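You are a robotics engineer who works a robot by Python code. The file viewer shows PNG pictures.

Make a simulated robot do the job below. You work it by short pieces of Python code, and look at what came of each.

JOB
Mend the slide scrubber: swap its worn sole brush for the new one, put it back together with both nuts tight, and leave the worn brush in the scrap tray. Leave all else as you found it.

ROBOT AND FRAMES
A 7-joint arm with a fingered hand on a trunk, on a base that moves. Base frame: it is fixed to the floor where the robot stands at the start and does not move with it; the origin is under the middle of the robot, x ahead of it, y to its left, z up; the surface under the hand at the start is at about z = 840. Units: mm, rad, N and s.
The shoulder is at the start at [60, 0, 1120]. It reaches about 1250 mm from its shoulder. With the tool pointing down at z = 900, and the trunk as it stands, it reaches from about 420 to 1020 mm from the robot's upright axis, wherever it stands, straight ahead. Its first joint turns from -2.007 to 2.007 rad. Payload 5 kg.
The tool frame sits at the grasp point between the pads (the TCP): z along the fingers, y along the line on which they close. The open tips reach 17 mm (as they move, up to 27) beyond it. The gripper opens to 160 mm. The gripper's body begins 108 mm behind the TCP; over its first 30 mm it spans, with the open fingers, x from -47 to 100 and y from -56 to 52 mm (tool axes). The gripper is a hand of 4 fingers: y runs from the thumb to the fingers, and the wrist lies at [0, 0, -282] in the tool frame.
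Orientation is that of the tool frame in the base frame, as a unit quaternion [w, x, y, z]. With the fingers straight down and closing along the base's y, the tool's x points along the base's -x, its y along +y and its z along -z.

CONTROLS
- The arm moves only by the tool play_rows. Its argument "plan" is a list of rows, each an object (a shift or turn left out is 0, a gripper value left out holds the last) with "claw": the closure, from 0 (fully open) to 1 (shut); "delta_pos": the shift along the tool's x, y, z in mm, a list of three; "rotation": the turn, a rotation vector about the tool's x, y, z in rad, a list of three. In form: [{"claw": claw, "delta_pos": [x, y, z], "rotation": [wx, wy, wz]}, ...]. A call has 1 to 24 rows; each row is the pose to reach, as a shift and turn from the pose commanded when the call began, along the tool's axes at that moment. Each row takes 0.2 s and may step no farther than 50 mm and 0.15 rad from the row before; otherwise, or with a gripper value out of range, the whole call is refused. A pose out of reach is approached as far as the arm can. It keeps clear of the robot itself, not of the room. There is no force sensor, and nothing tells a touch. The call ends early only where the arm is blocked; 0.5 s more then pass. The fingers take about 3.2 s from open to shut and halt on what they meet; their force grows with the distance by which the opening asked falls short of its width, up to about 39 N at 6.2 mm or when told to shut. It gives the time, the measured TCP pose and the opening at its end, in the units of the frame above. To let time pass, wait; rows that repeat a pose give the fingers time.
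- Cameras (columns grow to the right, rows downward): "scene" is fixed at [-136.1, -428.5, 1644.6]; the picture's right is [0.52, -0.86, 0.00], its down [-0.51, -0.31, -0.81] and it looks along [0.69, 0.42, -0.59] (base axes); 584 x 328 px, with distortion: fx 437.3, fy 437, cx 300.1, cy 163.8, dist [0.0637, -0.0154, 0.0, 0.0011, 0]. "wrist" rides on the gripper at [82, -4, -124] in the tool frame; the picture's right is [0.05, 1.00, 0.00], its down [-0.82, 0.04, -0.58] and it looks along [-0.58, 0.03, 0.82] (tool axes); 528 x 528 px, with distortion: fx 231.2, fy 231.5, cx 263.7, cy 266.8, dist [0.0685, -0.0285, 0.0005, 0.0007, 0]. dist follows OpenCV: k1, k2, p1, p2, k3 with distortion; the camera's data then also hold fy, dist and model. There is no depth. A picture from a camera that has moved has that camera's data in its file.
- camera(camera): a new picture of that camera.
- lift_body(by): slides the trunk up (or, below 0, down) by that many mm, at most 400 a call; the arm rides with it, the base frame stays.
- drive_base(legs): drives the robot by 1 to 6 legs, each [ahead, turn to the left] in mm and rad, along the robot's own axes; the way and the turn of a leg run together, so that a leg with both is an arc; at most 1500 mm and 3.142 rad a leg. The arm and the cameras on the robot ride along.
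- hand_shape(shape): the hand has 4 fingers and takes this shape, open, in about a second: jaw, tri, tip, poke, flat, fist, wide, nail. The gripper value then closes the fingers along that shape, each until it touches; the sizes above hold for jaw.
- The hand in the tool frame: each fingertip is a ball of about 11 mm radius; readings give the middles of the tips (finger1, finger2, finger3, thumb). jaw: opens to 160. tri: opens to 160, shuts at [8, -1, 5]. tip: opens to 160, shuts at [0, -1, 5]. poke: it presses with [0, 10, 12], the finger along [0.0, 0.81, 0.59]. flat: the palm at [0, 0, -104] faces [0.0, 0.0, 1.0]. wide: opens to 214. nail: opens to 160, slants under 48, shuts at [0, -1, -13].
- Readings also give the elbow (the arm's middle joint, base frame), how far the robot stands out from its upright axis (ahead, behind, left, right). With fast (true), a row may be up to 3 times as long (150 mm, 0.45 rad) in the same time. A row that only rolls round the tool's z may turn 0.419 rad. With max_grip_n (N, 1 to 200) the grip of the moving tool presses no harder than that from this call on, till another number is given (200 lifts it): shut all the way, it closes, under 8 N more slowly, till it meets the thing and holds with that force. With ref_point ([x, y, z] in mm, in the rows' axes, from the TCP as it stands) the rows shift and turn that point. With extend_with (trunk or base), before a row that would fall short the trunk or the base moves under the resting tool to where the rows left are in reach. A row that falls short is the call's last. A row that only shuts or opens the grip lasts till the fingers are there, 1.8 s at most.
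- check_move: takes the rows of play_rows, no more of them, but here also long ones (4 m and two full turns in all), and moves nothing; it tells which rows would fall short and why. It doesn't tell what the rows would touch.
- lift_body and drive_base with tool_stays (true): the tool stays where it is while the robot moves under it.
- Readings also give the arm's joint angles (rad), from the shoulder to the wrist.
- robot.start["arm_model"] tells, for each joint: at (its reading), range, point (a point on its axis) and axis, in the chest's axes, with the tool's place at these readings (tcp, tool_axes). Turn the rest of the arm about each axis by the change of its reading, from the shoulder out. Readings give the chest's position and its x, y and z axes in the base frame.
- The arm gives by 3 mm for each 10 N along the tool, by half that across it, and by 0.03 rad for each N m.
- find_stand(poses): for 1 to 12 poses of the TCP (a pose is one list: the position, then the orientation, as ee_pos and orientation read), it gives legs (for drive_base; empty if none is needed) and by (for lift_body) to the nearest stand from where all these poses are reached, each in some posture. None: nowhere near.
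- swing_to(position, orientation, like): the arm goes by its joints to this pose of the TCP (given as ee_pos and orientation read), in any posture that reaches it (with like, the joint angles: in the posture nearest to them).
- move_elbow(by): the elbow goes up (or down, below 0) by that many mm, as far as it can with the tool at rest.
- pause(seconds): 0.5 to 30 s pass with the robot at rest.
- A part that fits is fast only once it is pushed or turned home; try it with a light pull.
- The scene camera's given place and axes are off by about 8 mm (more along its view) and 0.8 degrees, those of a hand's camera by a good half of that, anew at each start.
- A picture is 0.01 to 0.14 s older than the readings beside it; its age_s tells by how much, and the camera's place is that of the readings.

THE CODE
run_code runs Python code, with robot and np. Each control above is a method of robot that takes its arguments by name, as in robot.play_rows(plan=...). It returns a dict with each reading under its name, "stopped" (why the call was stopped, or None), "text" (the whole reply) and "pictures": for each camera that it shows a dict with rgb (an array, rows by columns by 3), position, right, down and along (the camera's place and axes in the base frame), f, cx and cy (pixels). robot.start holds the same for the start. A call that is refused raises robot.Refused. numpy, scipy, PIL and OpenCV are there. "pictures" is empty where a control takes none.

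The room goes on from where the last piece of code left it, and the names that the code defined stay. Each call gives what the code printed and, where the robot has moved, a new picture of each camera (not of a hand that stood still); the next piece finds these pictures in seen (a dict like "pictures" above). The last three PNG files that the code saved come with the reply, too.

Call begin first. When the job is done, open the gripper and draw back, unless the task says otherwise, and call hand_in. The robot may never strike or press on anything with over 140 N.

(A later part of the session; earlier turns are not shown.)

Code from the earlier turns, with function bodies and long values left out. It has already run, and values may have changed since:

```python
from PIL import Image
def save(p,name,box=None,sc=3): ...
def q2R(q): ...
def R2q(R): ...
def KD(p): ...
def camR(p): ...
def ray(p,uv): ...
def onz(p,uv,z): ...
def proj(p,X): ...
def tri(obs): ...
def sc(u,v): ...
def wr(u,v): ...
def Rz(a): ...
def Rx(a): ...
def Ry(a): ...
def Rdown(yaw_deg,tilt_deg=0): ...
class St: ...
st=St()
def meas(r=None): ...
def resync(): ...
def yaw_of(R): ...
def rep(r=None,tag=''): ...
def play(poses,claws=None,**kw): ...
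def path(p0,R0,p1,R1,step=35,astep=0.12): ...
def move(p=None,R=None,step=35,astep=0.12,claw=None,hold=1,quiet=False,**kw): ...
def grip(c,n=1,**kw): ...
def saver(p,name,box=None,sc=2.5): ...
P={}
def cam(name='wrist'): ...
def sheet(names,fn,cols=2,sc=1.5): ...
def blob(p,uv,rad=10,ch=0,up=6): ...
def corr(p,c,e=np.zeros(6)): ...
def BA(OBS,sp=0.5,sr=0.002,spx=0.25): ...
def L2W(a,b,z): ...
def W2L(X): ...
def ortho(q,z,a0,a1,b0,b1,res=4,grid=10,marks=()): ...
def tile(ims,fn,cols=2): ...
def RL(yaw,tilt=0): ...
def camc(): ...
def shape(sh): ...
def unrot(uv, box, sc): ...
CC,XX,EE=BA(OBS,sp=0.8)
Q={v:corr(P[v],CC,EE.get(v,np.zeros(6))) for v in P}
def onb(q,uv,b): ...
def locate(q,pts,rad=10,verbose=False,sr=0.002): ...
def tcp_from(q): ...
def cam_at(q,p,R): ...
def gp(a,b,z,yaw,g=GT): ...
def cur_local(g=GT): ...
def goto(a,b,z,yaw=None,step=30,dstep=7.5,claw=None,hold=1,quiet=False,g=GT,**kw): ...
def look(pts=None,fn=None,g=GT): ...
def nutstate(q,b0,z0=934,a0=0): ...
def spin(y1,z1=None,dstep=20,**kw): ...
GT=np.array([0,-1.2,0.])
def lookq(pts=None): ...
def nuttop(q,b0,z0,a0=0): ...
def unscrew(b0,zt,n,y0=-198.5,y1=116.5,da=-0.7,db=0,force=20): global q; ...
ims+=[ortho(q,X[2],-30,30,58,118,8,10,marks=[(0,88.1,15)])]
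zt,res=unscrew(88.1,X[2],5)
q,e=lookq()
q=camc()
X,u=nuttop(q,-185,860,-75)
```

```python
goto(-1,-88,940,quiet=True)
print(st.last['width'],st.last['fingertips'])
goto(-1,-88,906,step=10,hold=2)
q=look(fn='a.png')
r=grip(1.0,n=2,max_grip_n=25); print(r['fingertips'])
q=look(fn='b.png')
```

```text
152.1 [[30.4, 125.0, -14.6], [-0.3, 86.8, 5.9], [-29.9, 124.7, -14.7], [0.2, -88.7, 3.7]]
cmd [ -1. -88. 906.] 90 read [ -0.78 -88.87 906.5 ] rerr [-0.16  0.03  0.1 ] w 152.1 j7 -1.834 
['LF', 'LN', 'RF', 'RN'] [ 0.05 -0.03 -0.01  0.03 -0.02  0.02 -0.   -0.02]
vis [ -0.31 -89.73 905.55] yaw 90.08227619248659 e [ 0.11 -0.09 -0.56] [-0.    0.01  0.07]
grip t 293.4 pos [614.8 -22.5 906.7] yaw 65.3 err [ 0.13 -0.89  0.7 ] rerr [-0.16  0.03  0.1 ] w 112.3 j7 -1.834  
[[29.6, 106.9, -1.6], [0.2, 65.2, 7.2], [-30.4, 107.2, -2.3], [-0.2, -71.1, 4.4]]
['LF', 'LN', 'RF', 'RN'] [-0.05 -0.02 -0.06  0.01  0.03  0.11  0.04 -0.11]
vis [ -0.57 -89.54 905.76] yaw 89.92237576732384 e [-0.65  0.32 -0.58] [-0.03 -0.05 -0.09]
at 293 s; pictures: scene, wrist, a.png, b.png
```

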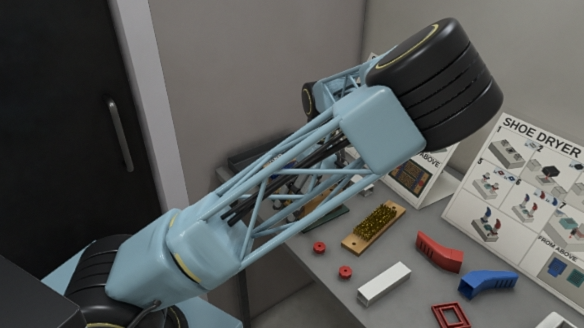

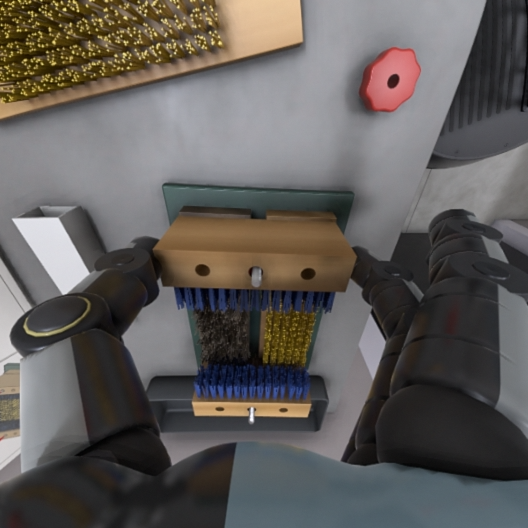

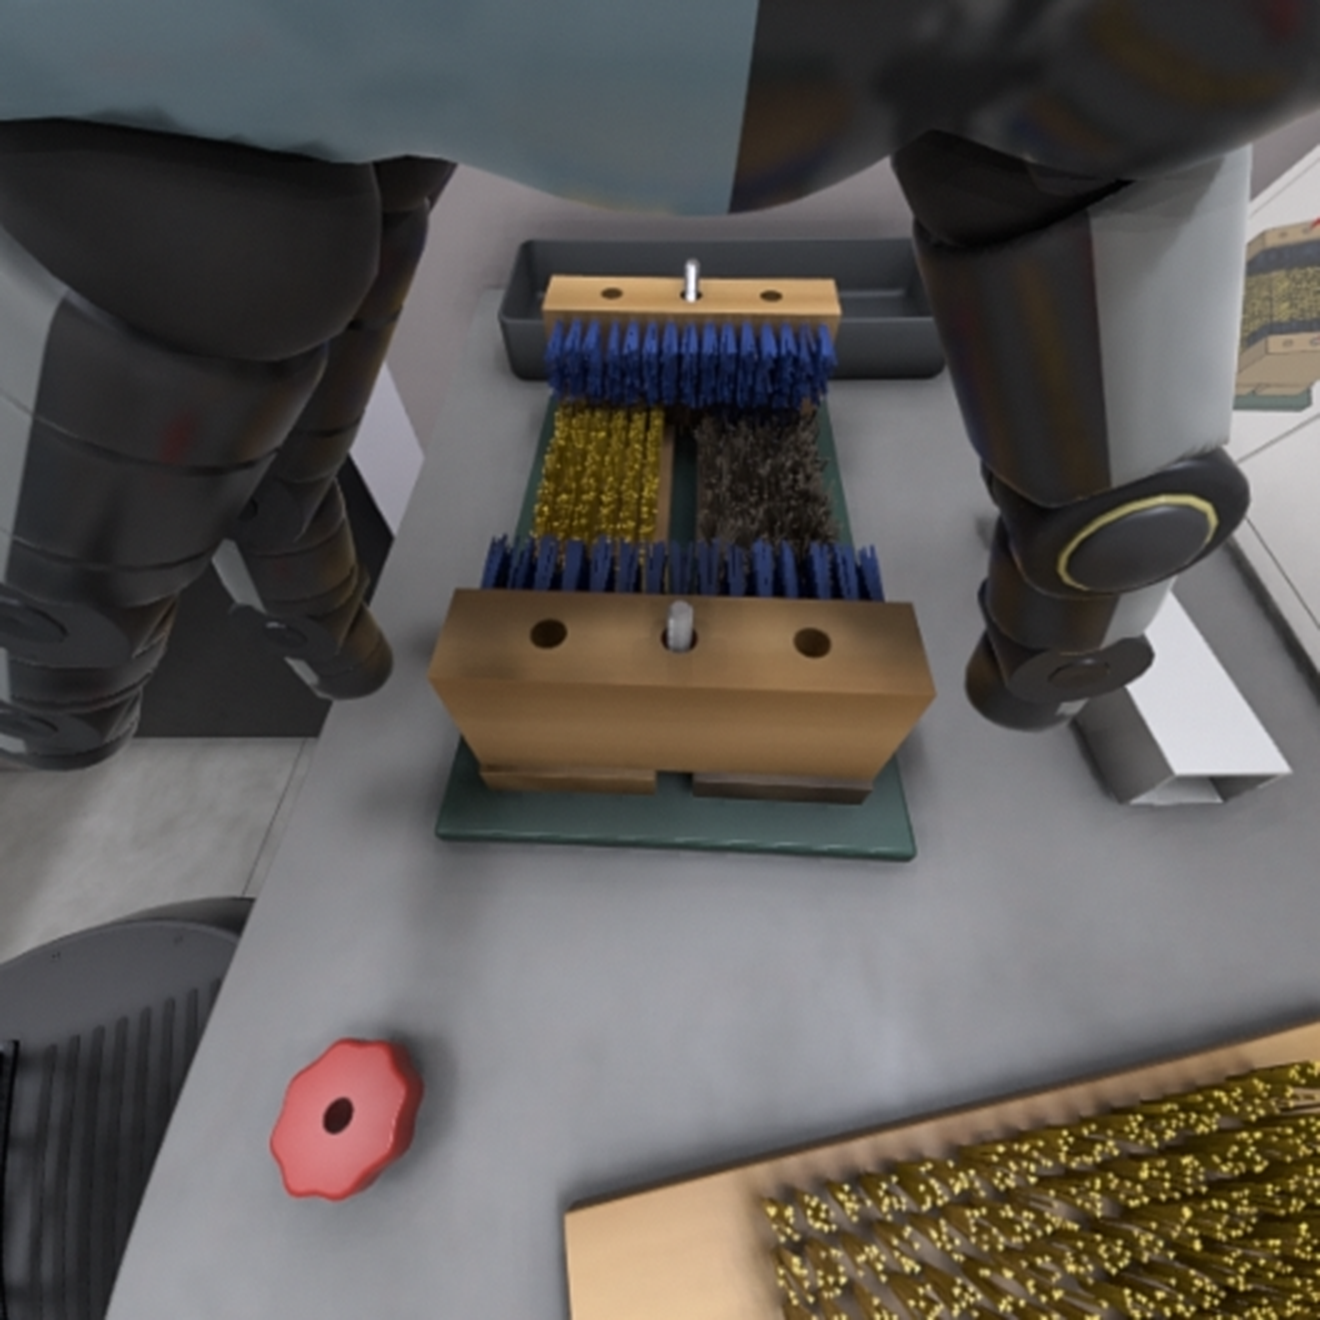

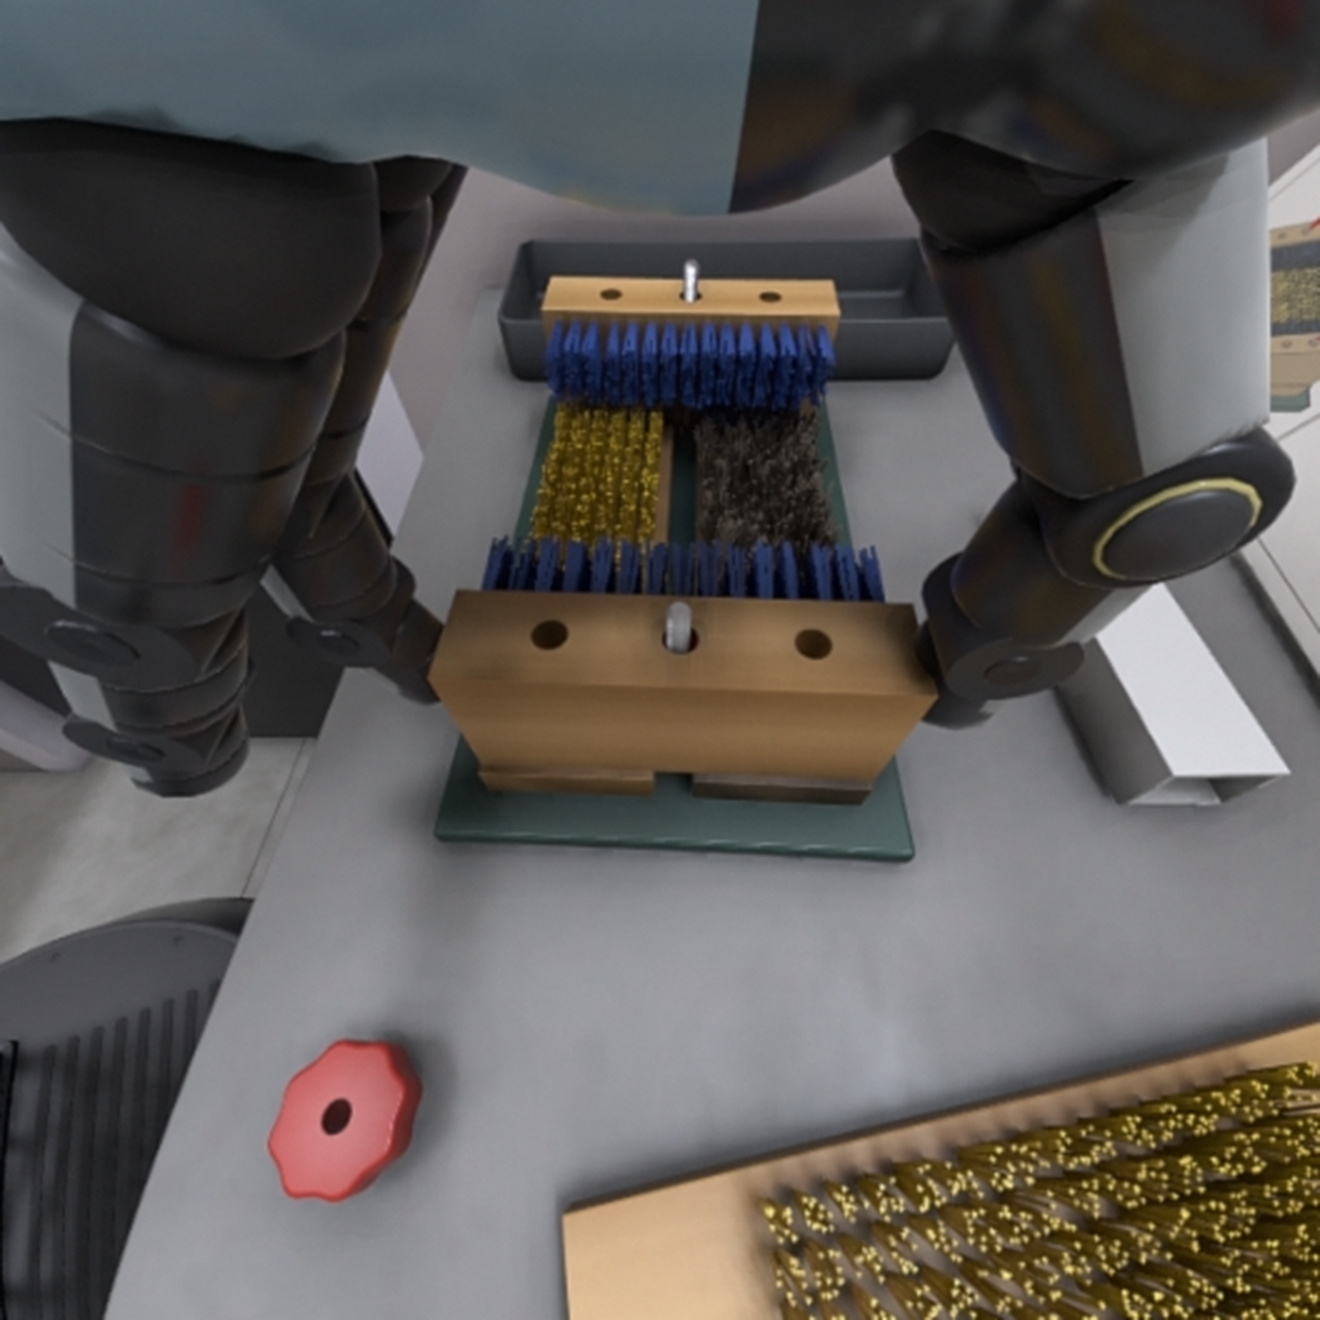

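```python
GRASP_R=q
ims=[]
goto(-1.8,-88,906,quiet=True)
for z in [916,940]:
    goto(-1.8,-88,z,step=5,hold=2)
    q=camc(); q2,e=locate(q,{k:XX[k] for k in ['LF','LN','BF','BN']},verbose=True); print(W2L(tcp_from(q2)[0]),e[:3])
    ims.append(Image.fromarray(q['rgb']).crop((120,130,400,450)).resize((840,960),Image.LANCZOS).rotate(180))
tile(ims,'a.png')
```

```text
cmd [ -1.8 -88.  916. ] 90 read [ -1.86 -89.15 916.7 ] rerr [-0.16  0.03  0.1 ] w 119.9 j7 -1.838 
['LF', 'LN'] [-0.   -0.02 -0.    0.02]
[ -2.07 -89.81 915.34] [ 0.28 -0.5  -0.75]
cmd [ -1.8 -88.  940. ] 90 read [ -1.04 -88.55 942.2 ] rerr [-0.16  0.03  0.1 ] w 119.9 j7 -1.868 
['LF', 'LN'] [ 0.01 -0.07 -0.01  0.07]
[ -1.38 -89.83 940.71] [0.14 0.64 0.16]
at 297 s; pictures: scene, wrist, a.png
```

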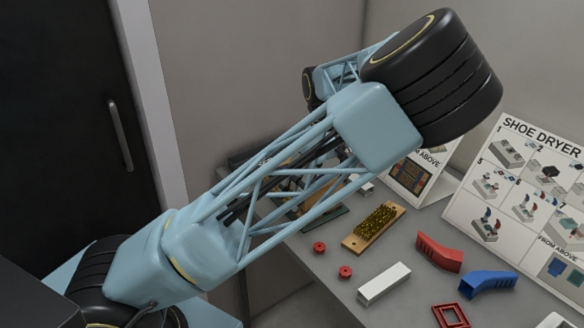

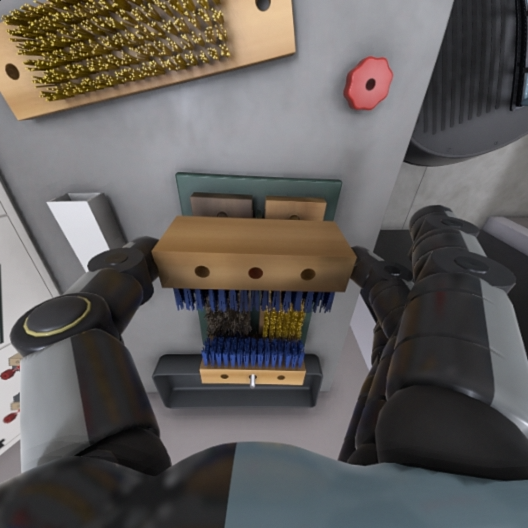

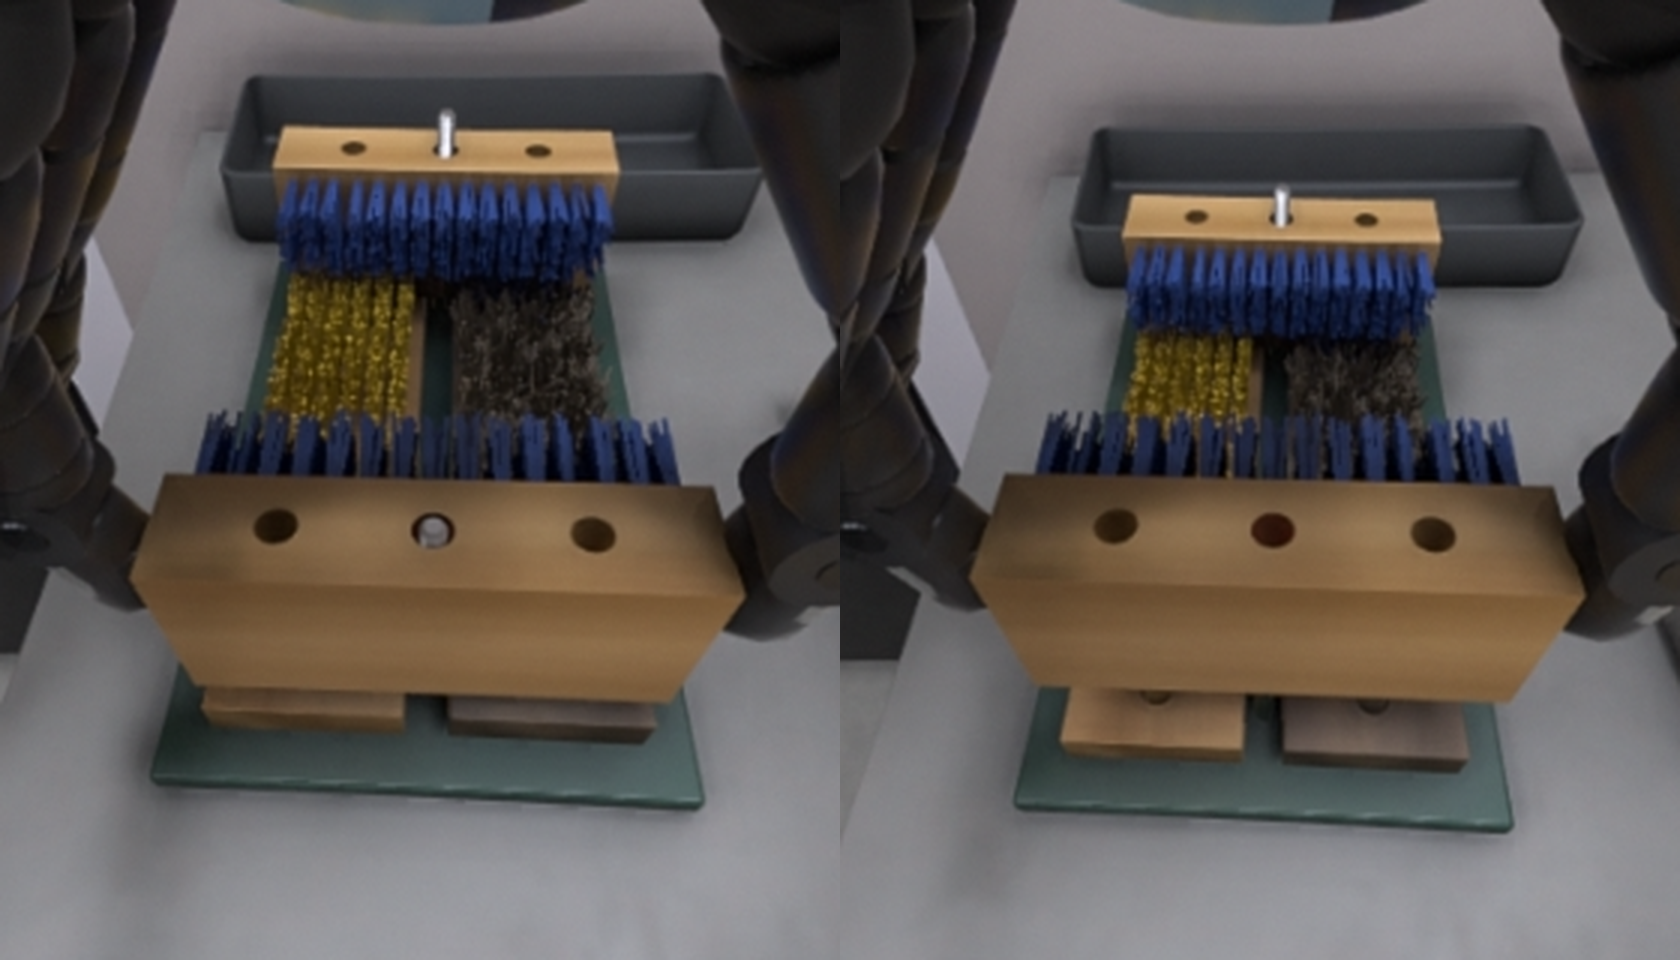

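```python
goto(-1.8,-88,985,step=6,quiet=True)
goto(-1.8,-88,1010,quiet=True)
goto(-42,-535,1010,step=35)
goto(-42,-535,905,step=20)
q=camc(); saver(q,'a.png')
ortho(q,841,-140,120,-640,-380,4,20).save('b.png')
```

```text
cmd [ -42. -535. 1010.] 90 read [ -44.18 -537.66 1008.5 ] rerr [-0.1  -0.06  0.1 ] w 119.9 j7 -2.88 
cmd [ -42. -535.  905.] 90 read [ -42.99 -534.03  906.8 ] rerr [-0.16  0.03  0.1 ] w 119.9 j7 -2.752
at 305 s; pictures: scene, wrist, a.png, b.png
```

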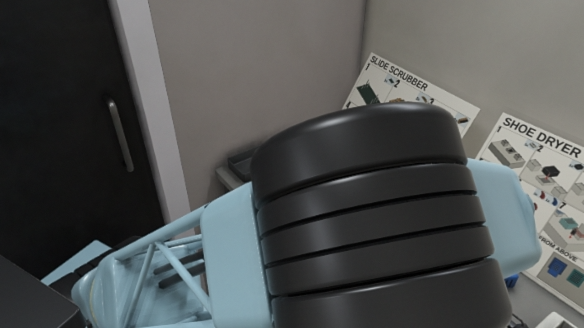

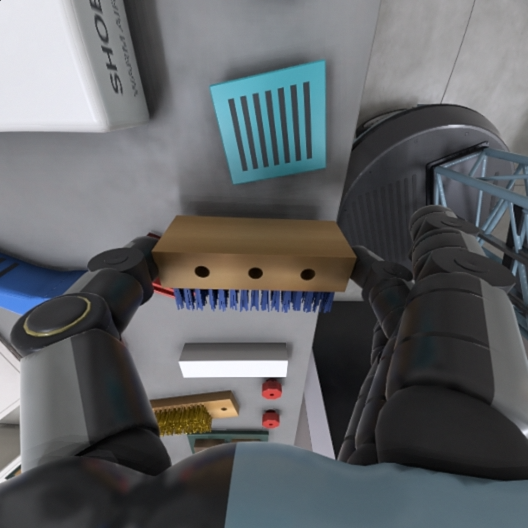

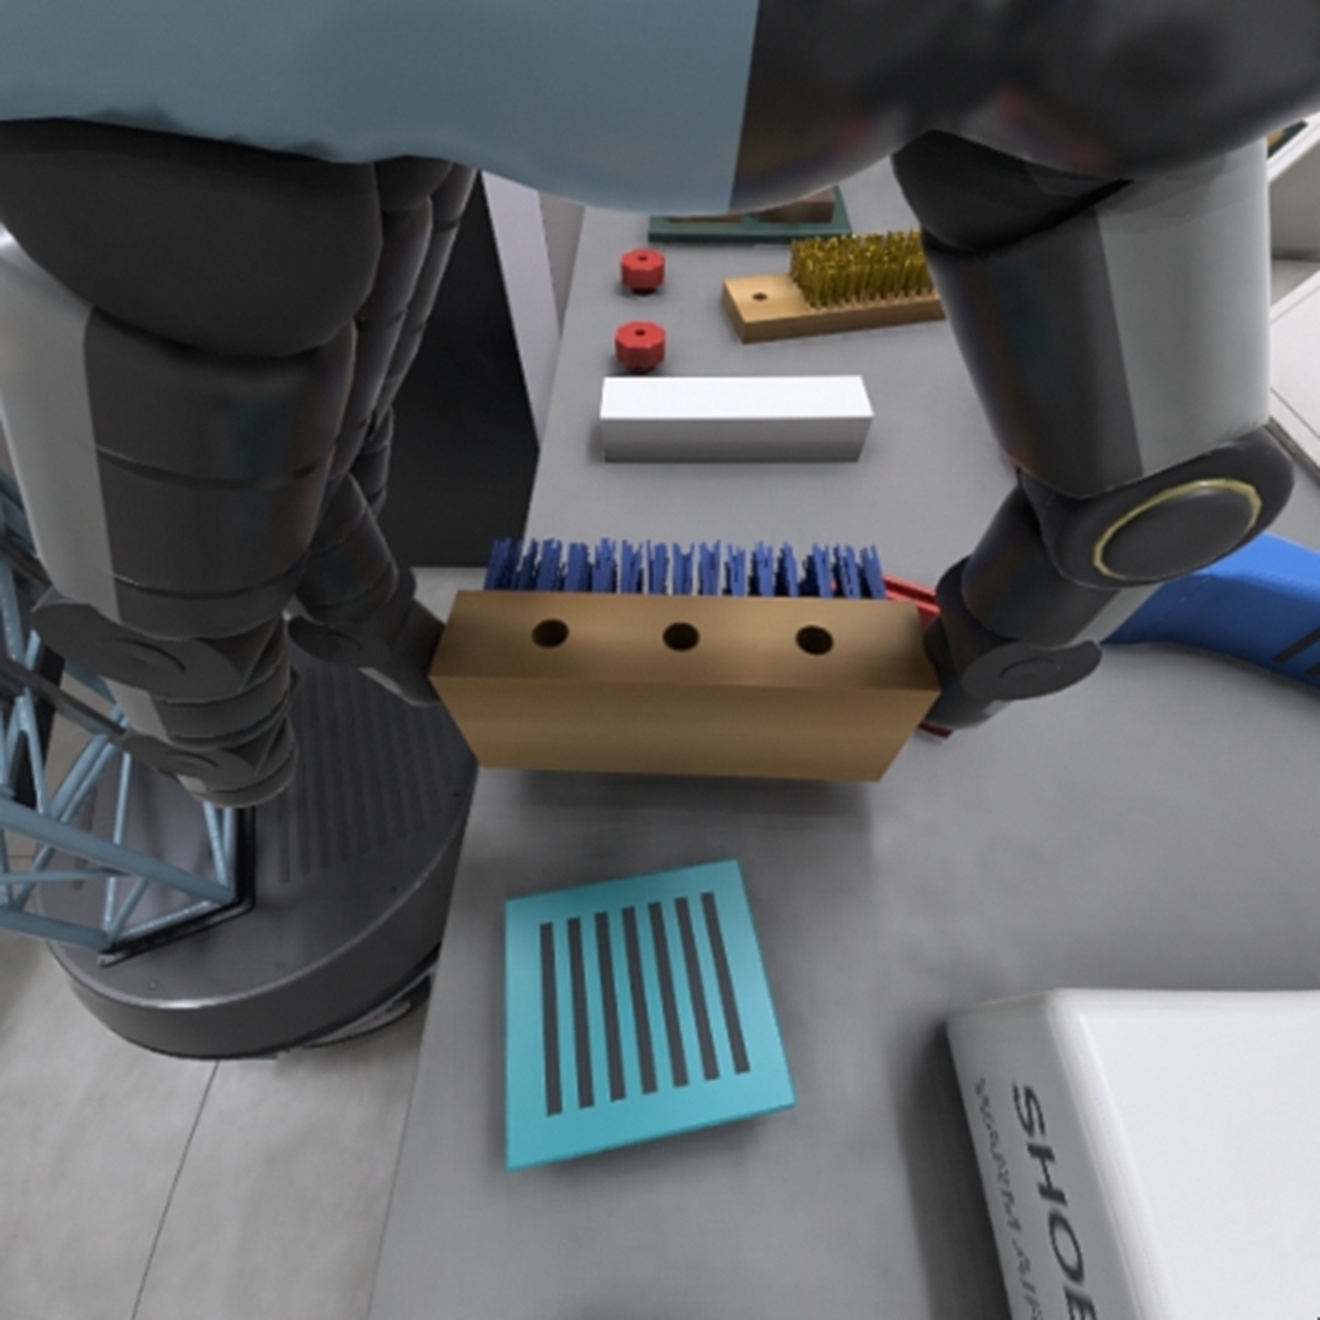

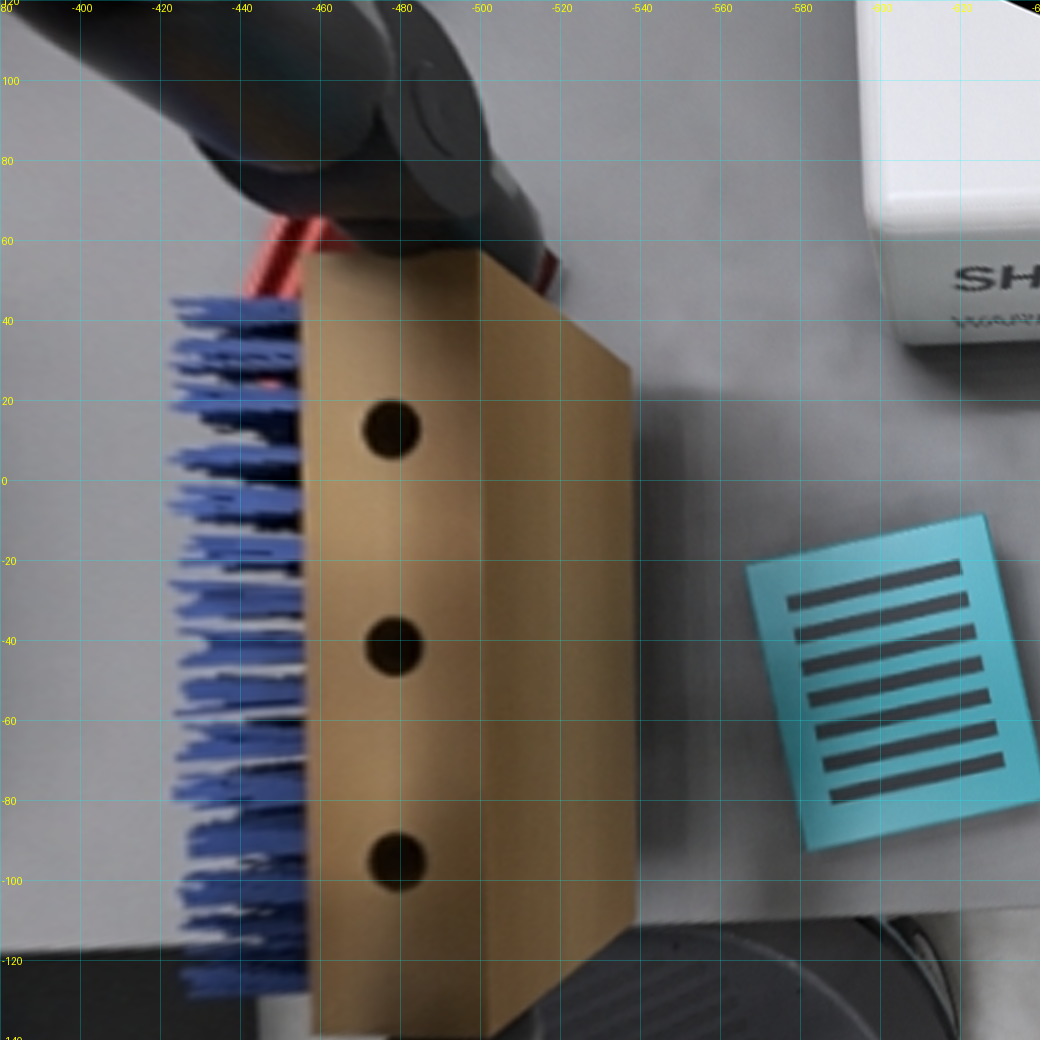

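```python
print(st.last['elbow'],st.last['joint angles'],st.last['chest position'])
goto(-42,-535,880.5,step=4,hold=2)
q=camc(); print(W2L(tcp_from(q)[0]))
grip(0.08,n=2)
Q['R0']=camc(); saver(Q['R0'],'a.png')
goto(-42,-535,960,step=15,quiet=True)
Q['R1']=camc()
goto(-42,-535,1010,quiet=True)
goto(0,-150,1010,0,quiet=True)
goto(-1,88,1010,-90)
print(st.last['elbow'])
q=camc(); q,e=locate(q,{k:XX[k] for k in ['LF','LN','BF','BN']},verbose=True); Q['o']=q; saver(q,'b.png')
```

```text
[25.9, -357.2, 1472.7] [1.777, 0.763, 1.126, 2.159, -0.962, 0.866, -2.752] [-1.2, -0.9, 1120.9]
cmd [ -42.  -535.   880.5] 90 read [ -42.9  -535.65  882.7 ] rerr [0.03 0.16 0.1 ] w 119.9 j7 -2.721 
[ -42.08 -535.92  882.6 ]
grip t 309.1 pos [ 389.8 -411.4  883. ] yaw 65.3 err [-0.49 -1.01  2.5 ] rerr [0.  0.  0.1] w 148.3 j7 -2.717  
cmd [  -1.   88. 1010.] -90 read [  -0.41   88.8  1009.7 ] rerr [ 0.16 -0.03  0.25] w 148.1 j7 0.885 
[332.2, -25.8, 1538.0]
['LF', 'LN', 'BF', 'BN'] [ 0.03  0.04 -0.06 -0.02 -0.01  0.04  0.07 -0.08]
at 318 s; pictures: scene, wrist, a.png, b.png
```

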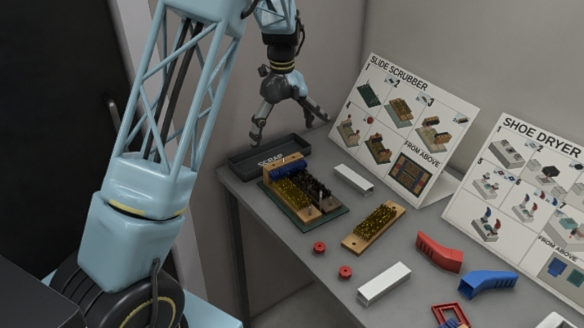

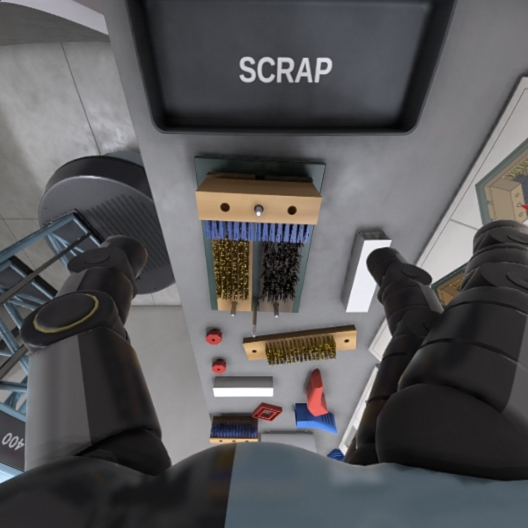

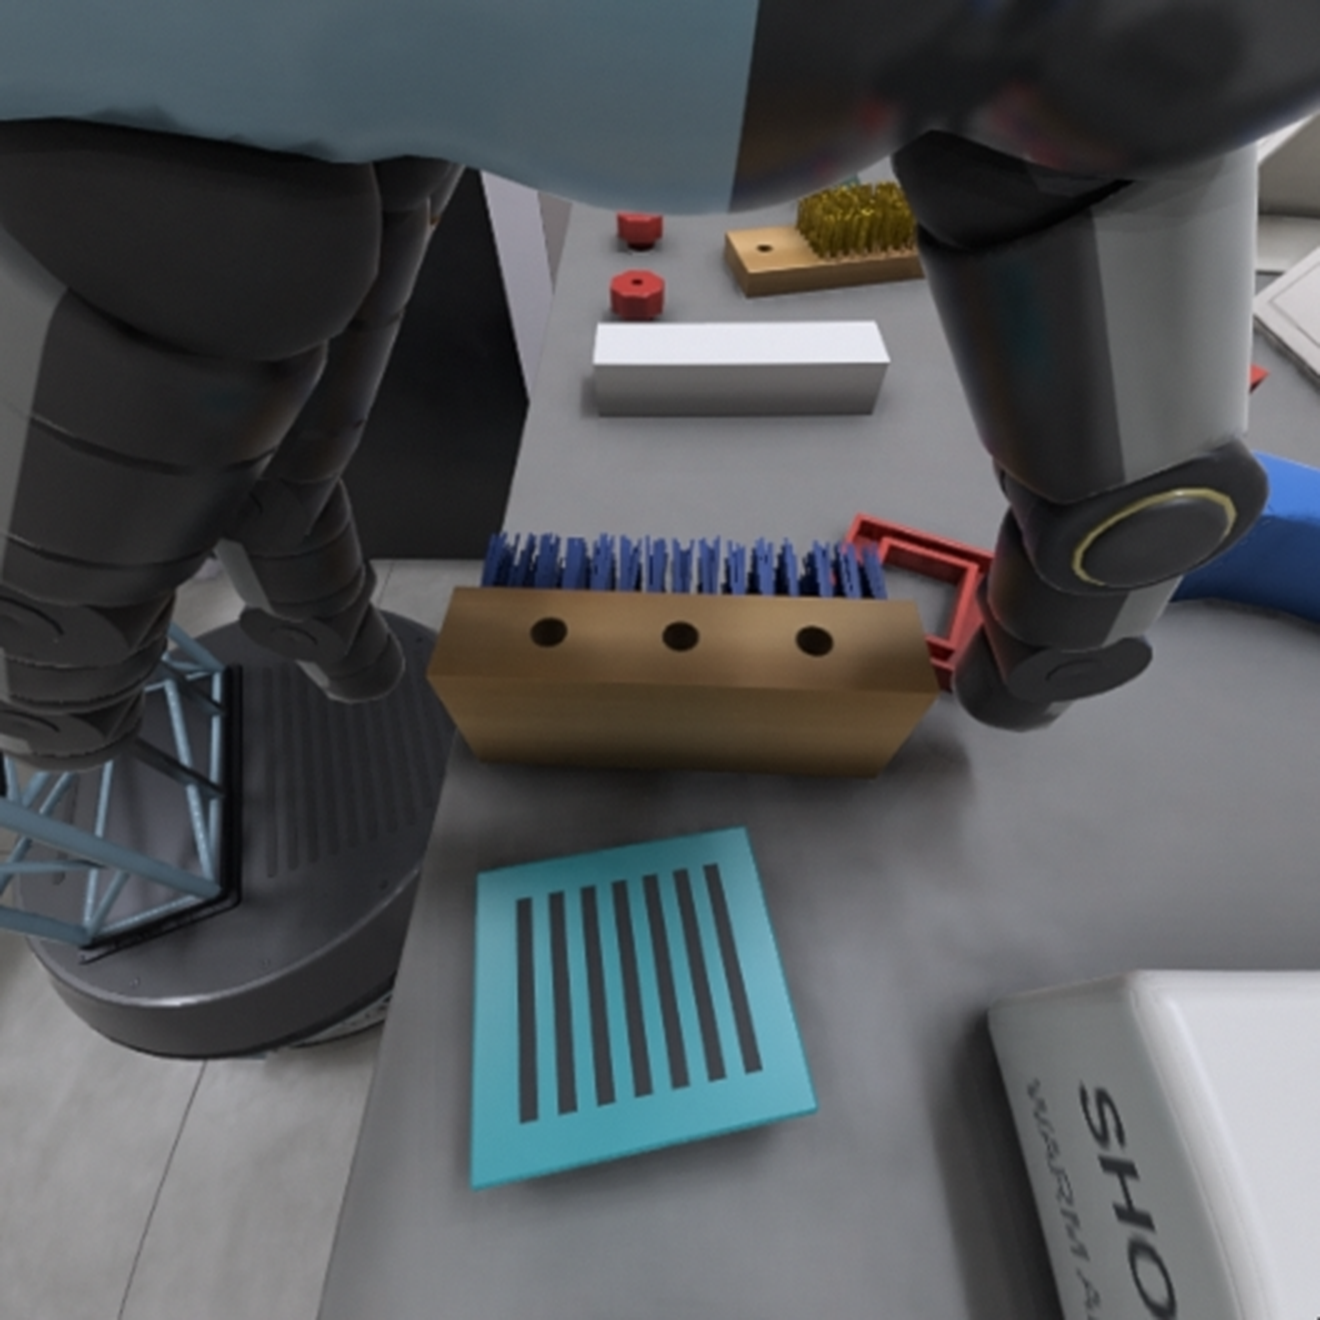

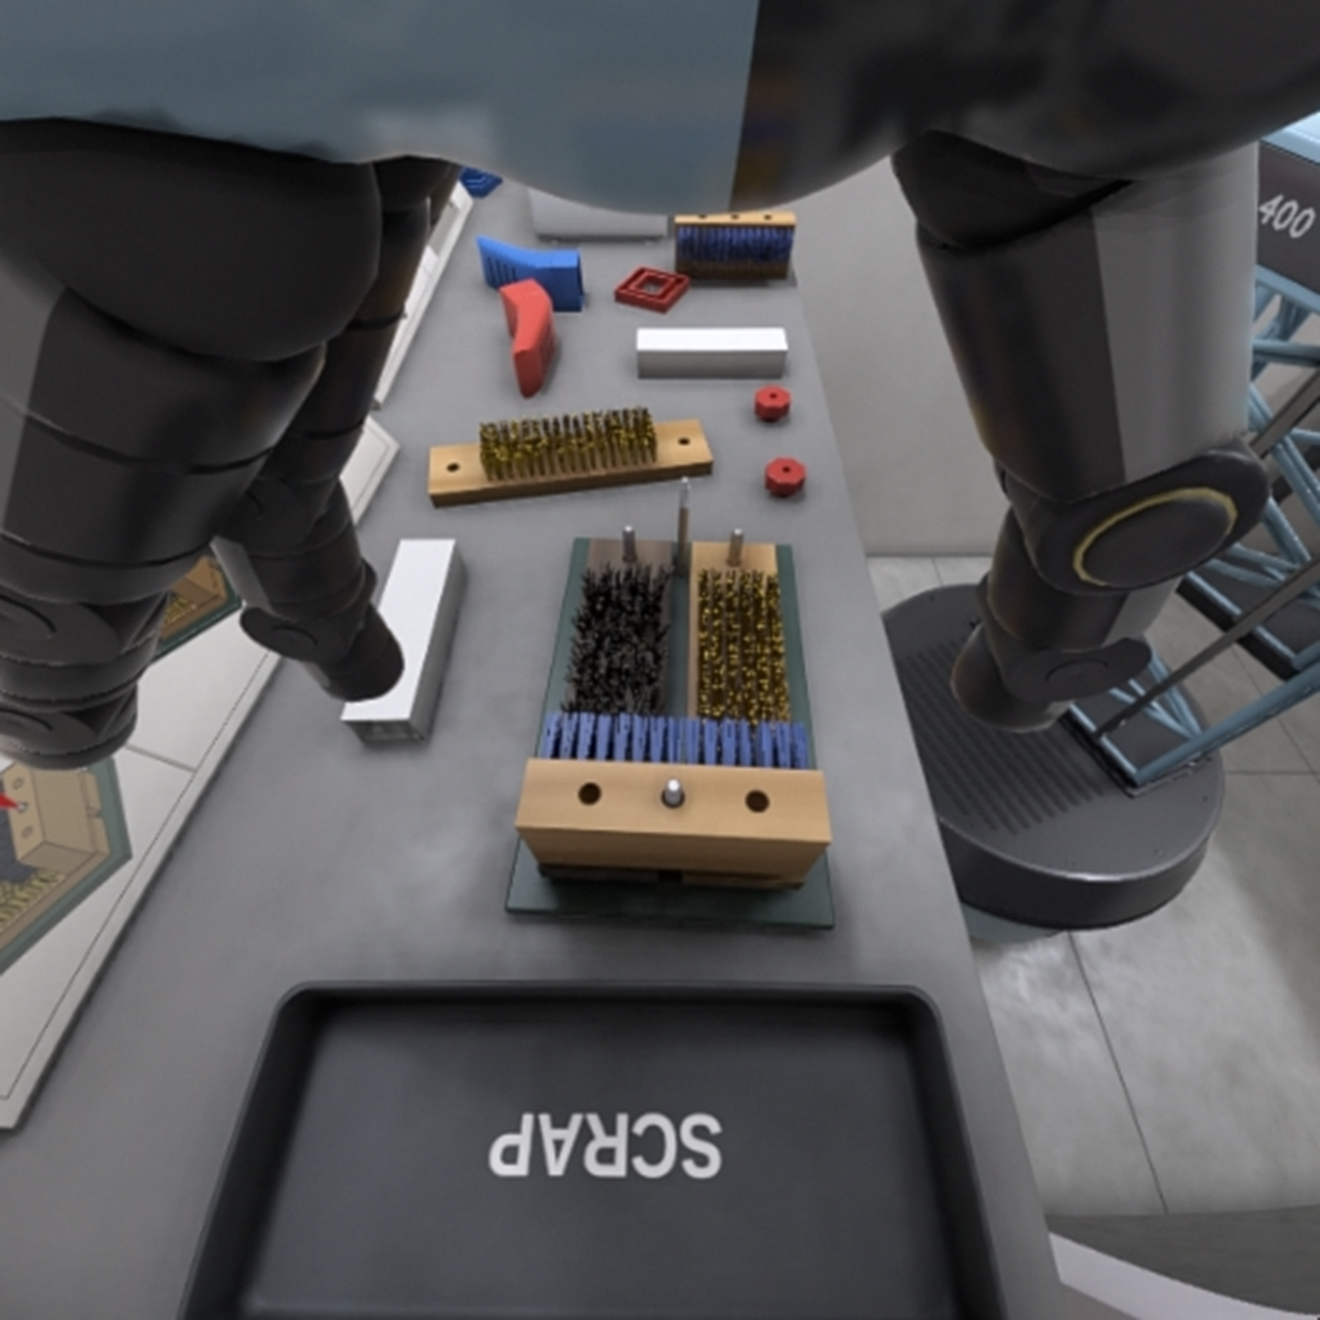

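```python
XL={k:XX[k] for k in ['LF','LN','BF','BN']}
goto(0.5,88,940,quiet=True)
goto(0.5,88,906,step=10,hold=2)
q=look(XL)
v=W2L(tcp_from(q)[0]+tcp_from(q)[1]@GT); da=np.clip(1.2-v[0],-2,2); db=np.clip(88-v[1],-2,2); print(da,db)
goto(0.5+da,88+db,906,hold=2)
r=grip(1.0,n=2,max_grip_n=25); print(r['fingertips'])
q=look(XL); GRASP_L=q
ims=[Image.fromarray(q['rgb']).crop((120,130,400,450)).resize((840,960),Image.LANCZOS).rotate(180)]
goto(0.5+da,88+db,917,step=4,hold=2)
q=camc(); ims.append(Image.fromarray(q['rgb']).crop((120,130,400,450)).resize((840,960),Image.LANCZOS).rotate(180))
tile(ims,'a.png')
```

```text
cmd [  0.5  88.  906. ] -90 read [  1.55  88.83 906.61] rerr [0.13 0.22 0.1 ] w 148.1 j7 0.956 
['LF', 'LN'] [-0.   -0.05  0.    0.05]
vis [  3.47  88.1  905.43] yaw -89.75261162347194 e [-0.31 -1.41 -0.36] [0.01 0.03 0.04]
-2.0 -0.09713567523212419
cmd [ -1.5  87.9 906. ] -90 read [ -0.05  87.76 905.8 ] rerr [0.1  0.06 0.1 ] w 148.1 j7 0.96 
grip t 323.7 pos [691.1 136.7 906.1] yaw -114.7 err [ 1.06 -0.63  0.1 ] rerr [0.19 0.12 0.1 ] w 111.7 j7 0.958  
[[29.6, 107.2, -2.3], [-0.1, 64.3, 6.3], [-30.3, 107.5, -0.9], [0.6, -70.7, 3.5]]
['LF', 'LN'] [-0.    0.01  0.   -0.02]
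vis [  0.88  87.89 905.5 ] yaw -89.82366048627428 e [ 1.   -0.43 -1.15] [-0.   -0.01 -0.01]
cmd [ -1.5  87.9 917. ] -90 read [ -1.29  88.07 917.8 ] rerr [0.  0.  0.1] w 116.4 j7 0.955
at 325 s; pictures: scene, wrist, a.png
```

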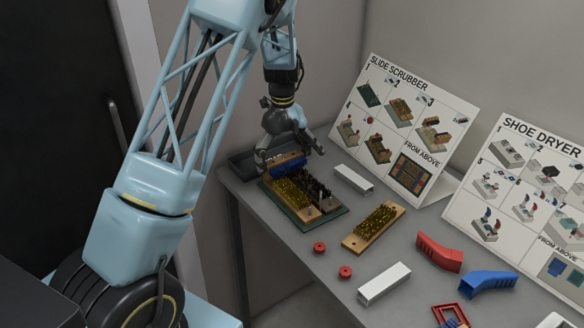

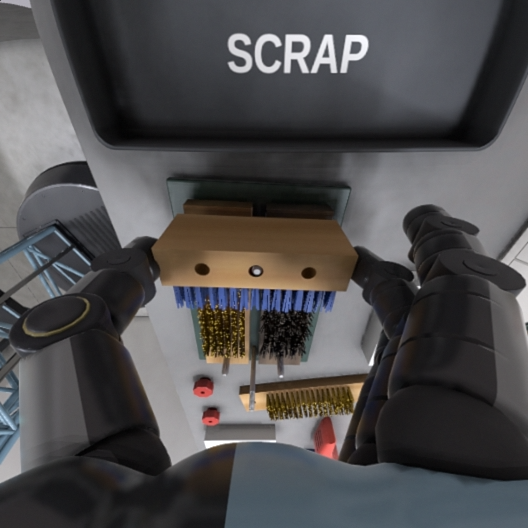

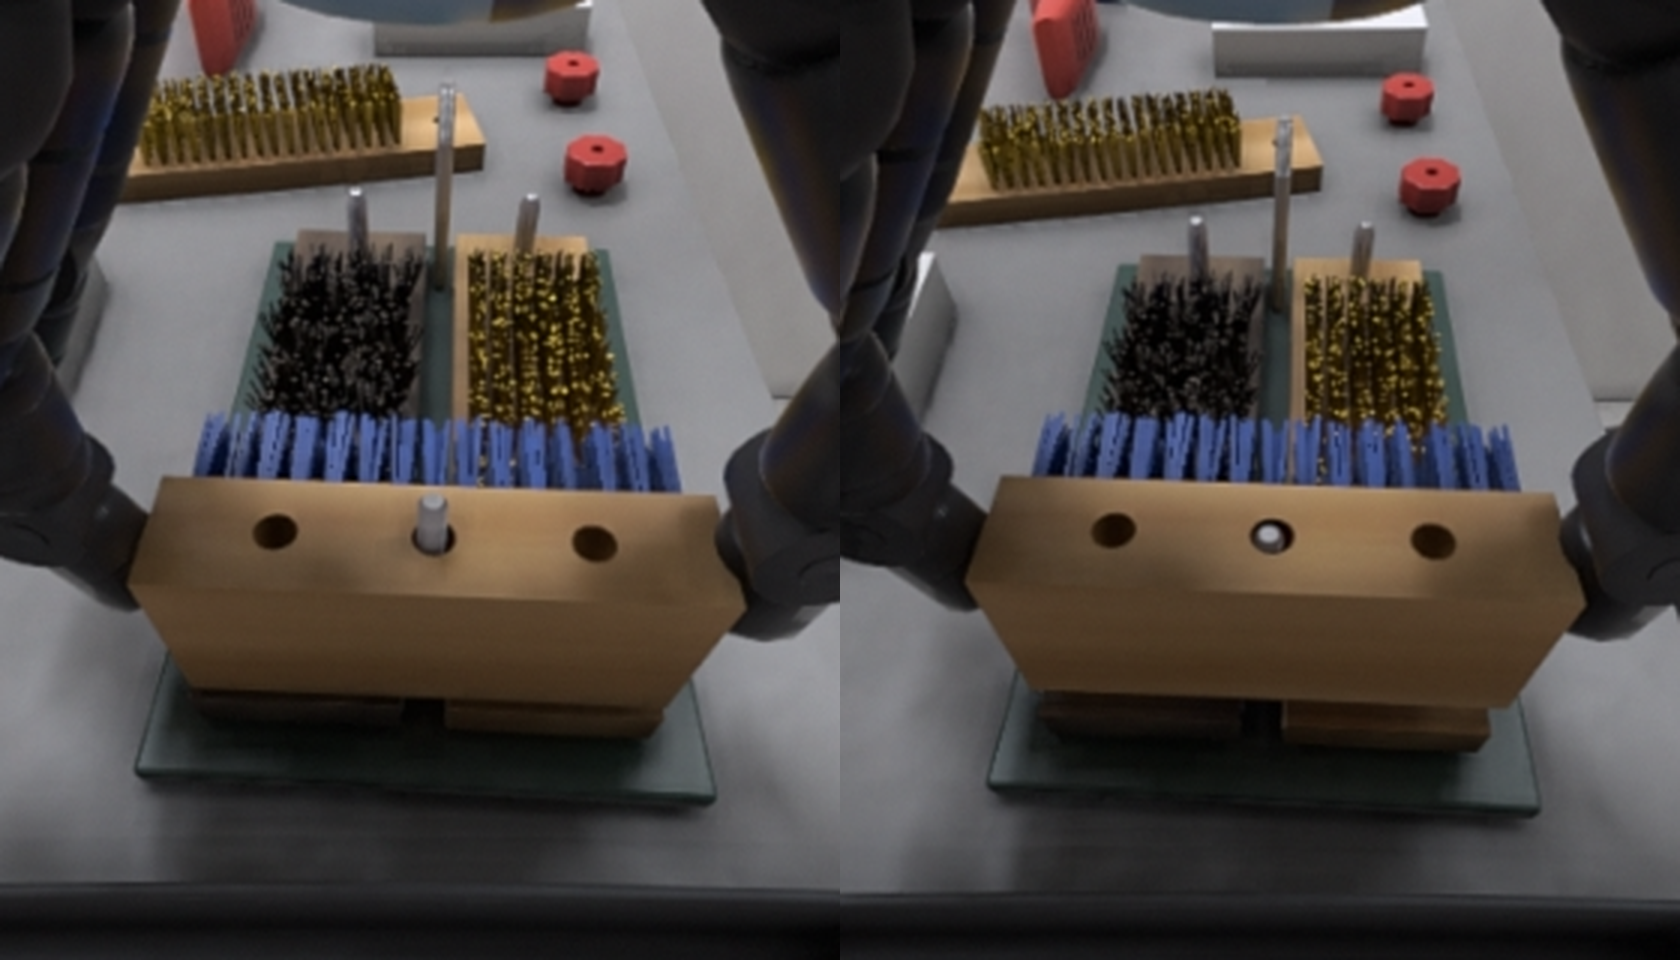

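```python
goto(-0.7,87.9,985,step=6,quiet=True)
goto(-0.7,87.9,1010,quiet=True)
goto(-20,-150,1010,0,quiet=True)
goto(-47,-428,1010,90)
goto(-47,-428,905,step=20)
q=camc(); saver(q,'a.png')
```

```text
cmd [ -47. -428. 1010.] 90 read [ -46.81 -427.34 1012.2 ] rerr [-0.25 -0.03 -0.06] w 116.4 j7 -2.716 
cmd [ -47. -428.  905.] 90 read [ -46.81 -430.2   906.4 ] rerr [-0.25 -0.03 -0.06] w 116.4 j7 -2.559
at 337 s; pictures: scene, wrist, a.png
```

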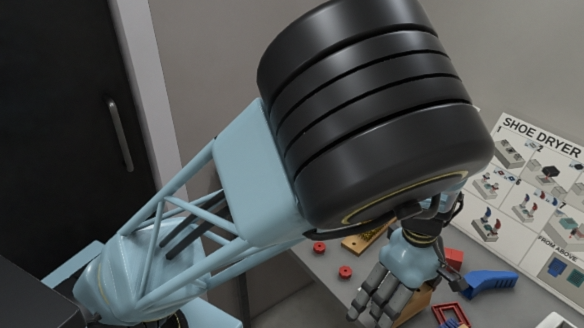

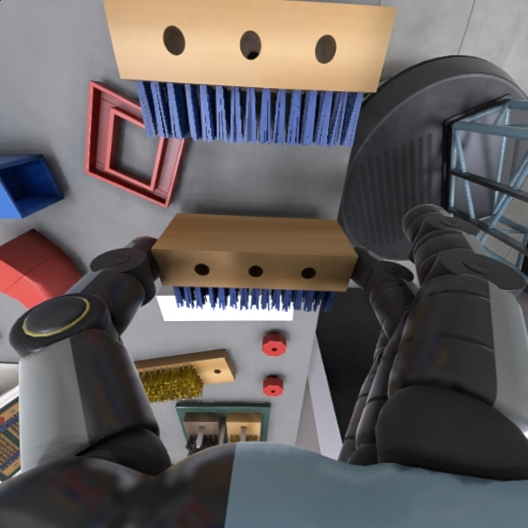

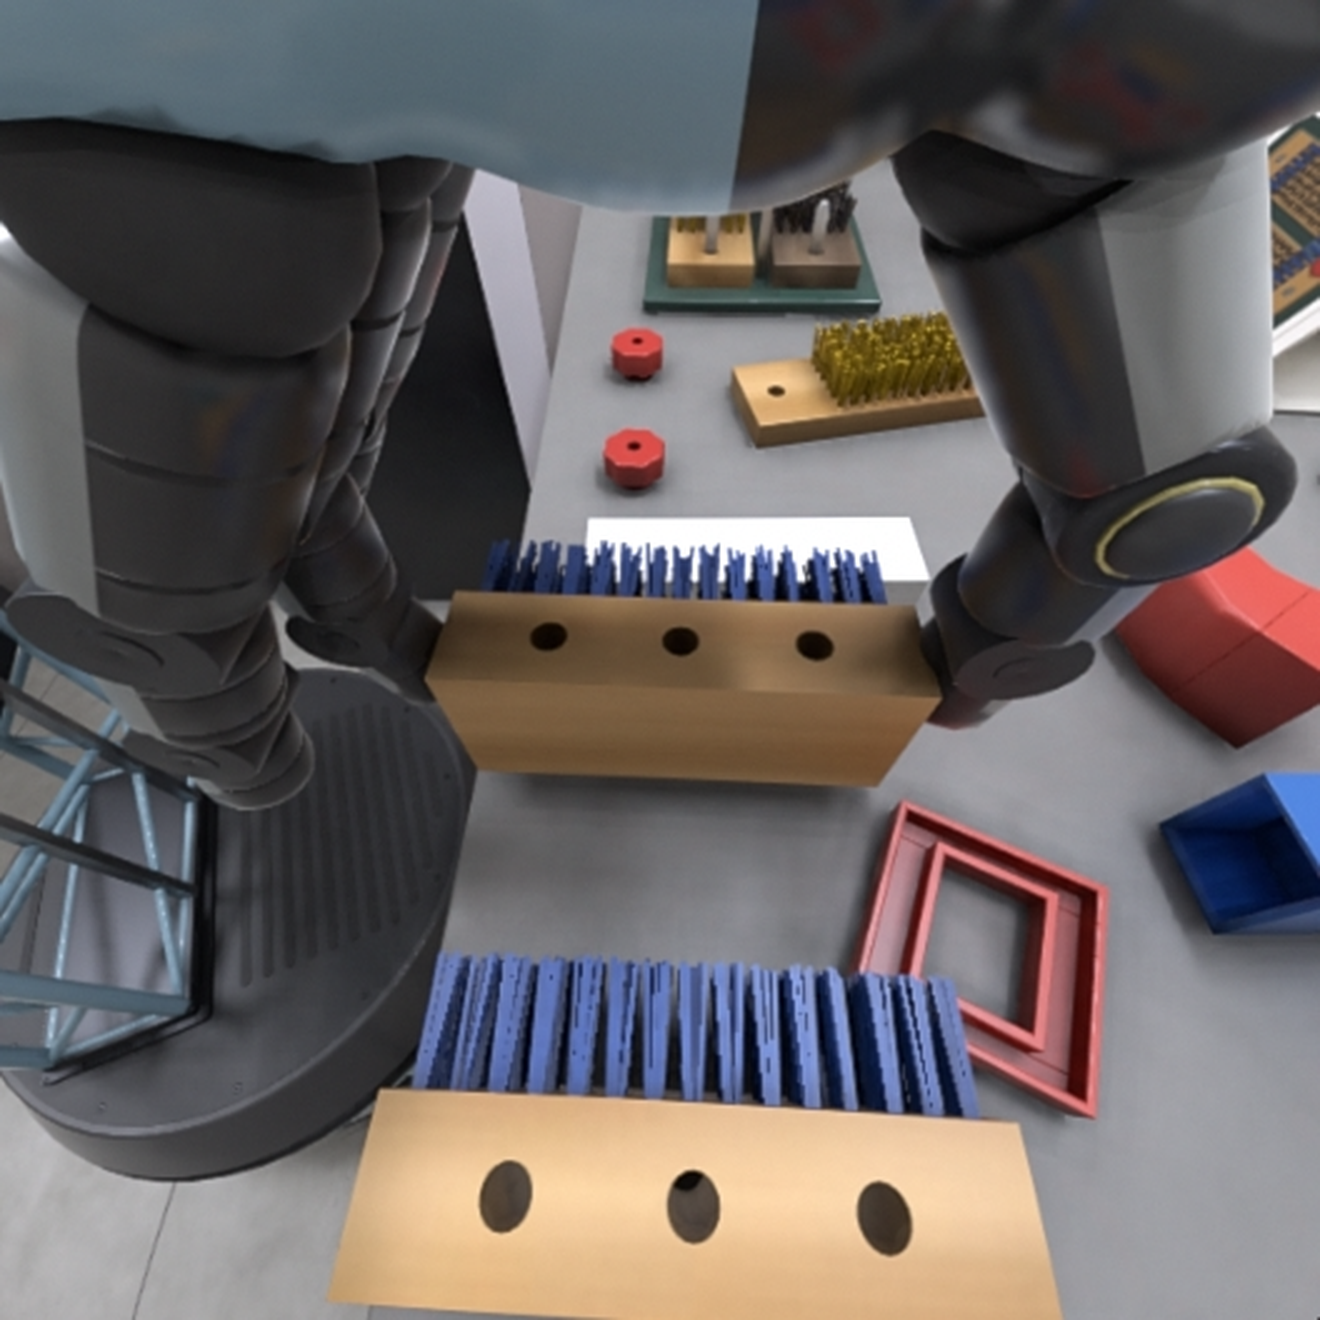

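```python
goto(-47,-428,881,step=4,hold=2)
grip(0.08,n=2)
Q['L0']=camc()
goto(-47,-428,960,step=15,quiet=True)
Q['L1']=camc()
goto(-47,-428,1000,quiet=True)
shape('jaw')
def rawcam(n):
    P[n]=cam(); Q[n]=corr(P[n],CC); P[n]['cmd']=(st.p.copy(),st.R.copy()); return Q[n]
for n,(a,b,z,y) in dict(p=(20,-90,970,90),q=(60,-60,965,20),r=(60,20,965,0),s=(20,40,965,-70),t=(0,-50,965,-170)).items():
    goto(a,b,z,y,hold=2,quiet=True); rawcam(n)
sheet('pqrs','a.png'); sheet('t','b.png',1)
```

```text
cmd [ -47. -428.  881.] 90 read [ -47.33 -429.56  883.3 ] rerr [-0.22  0.13 -0.06] w 116.3 j7 -2.505 
grip t 340.2 pos [ 429.5 -312.5  883.6] yaw 65.2 err [-1.05 -1.38  2.6 ] rerr [-0.25 -0.03 -0.06] w 146.8 j7 -2.505  
jaw 160.0 [[29.8, 91.3, 5.6], [0.5, 90.8, 6.7], [-30.2, 91.1, 7.8], [0.3, -93.1, 3.2]]
at 357 s; pictures: scene, wrist, a.png, b.png
```

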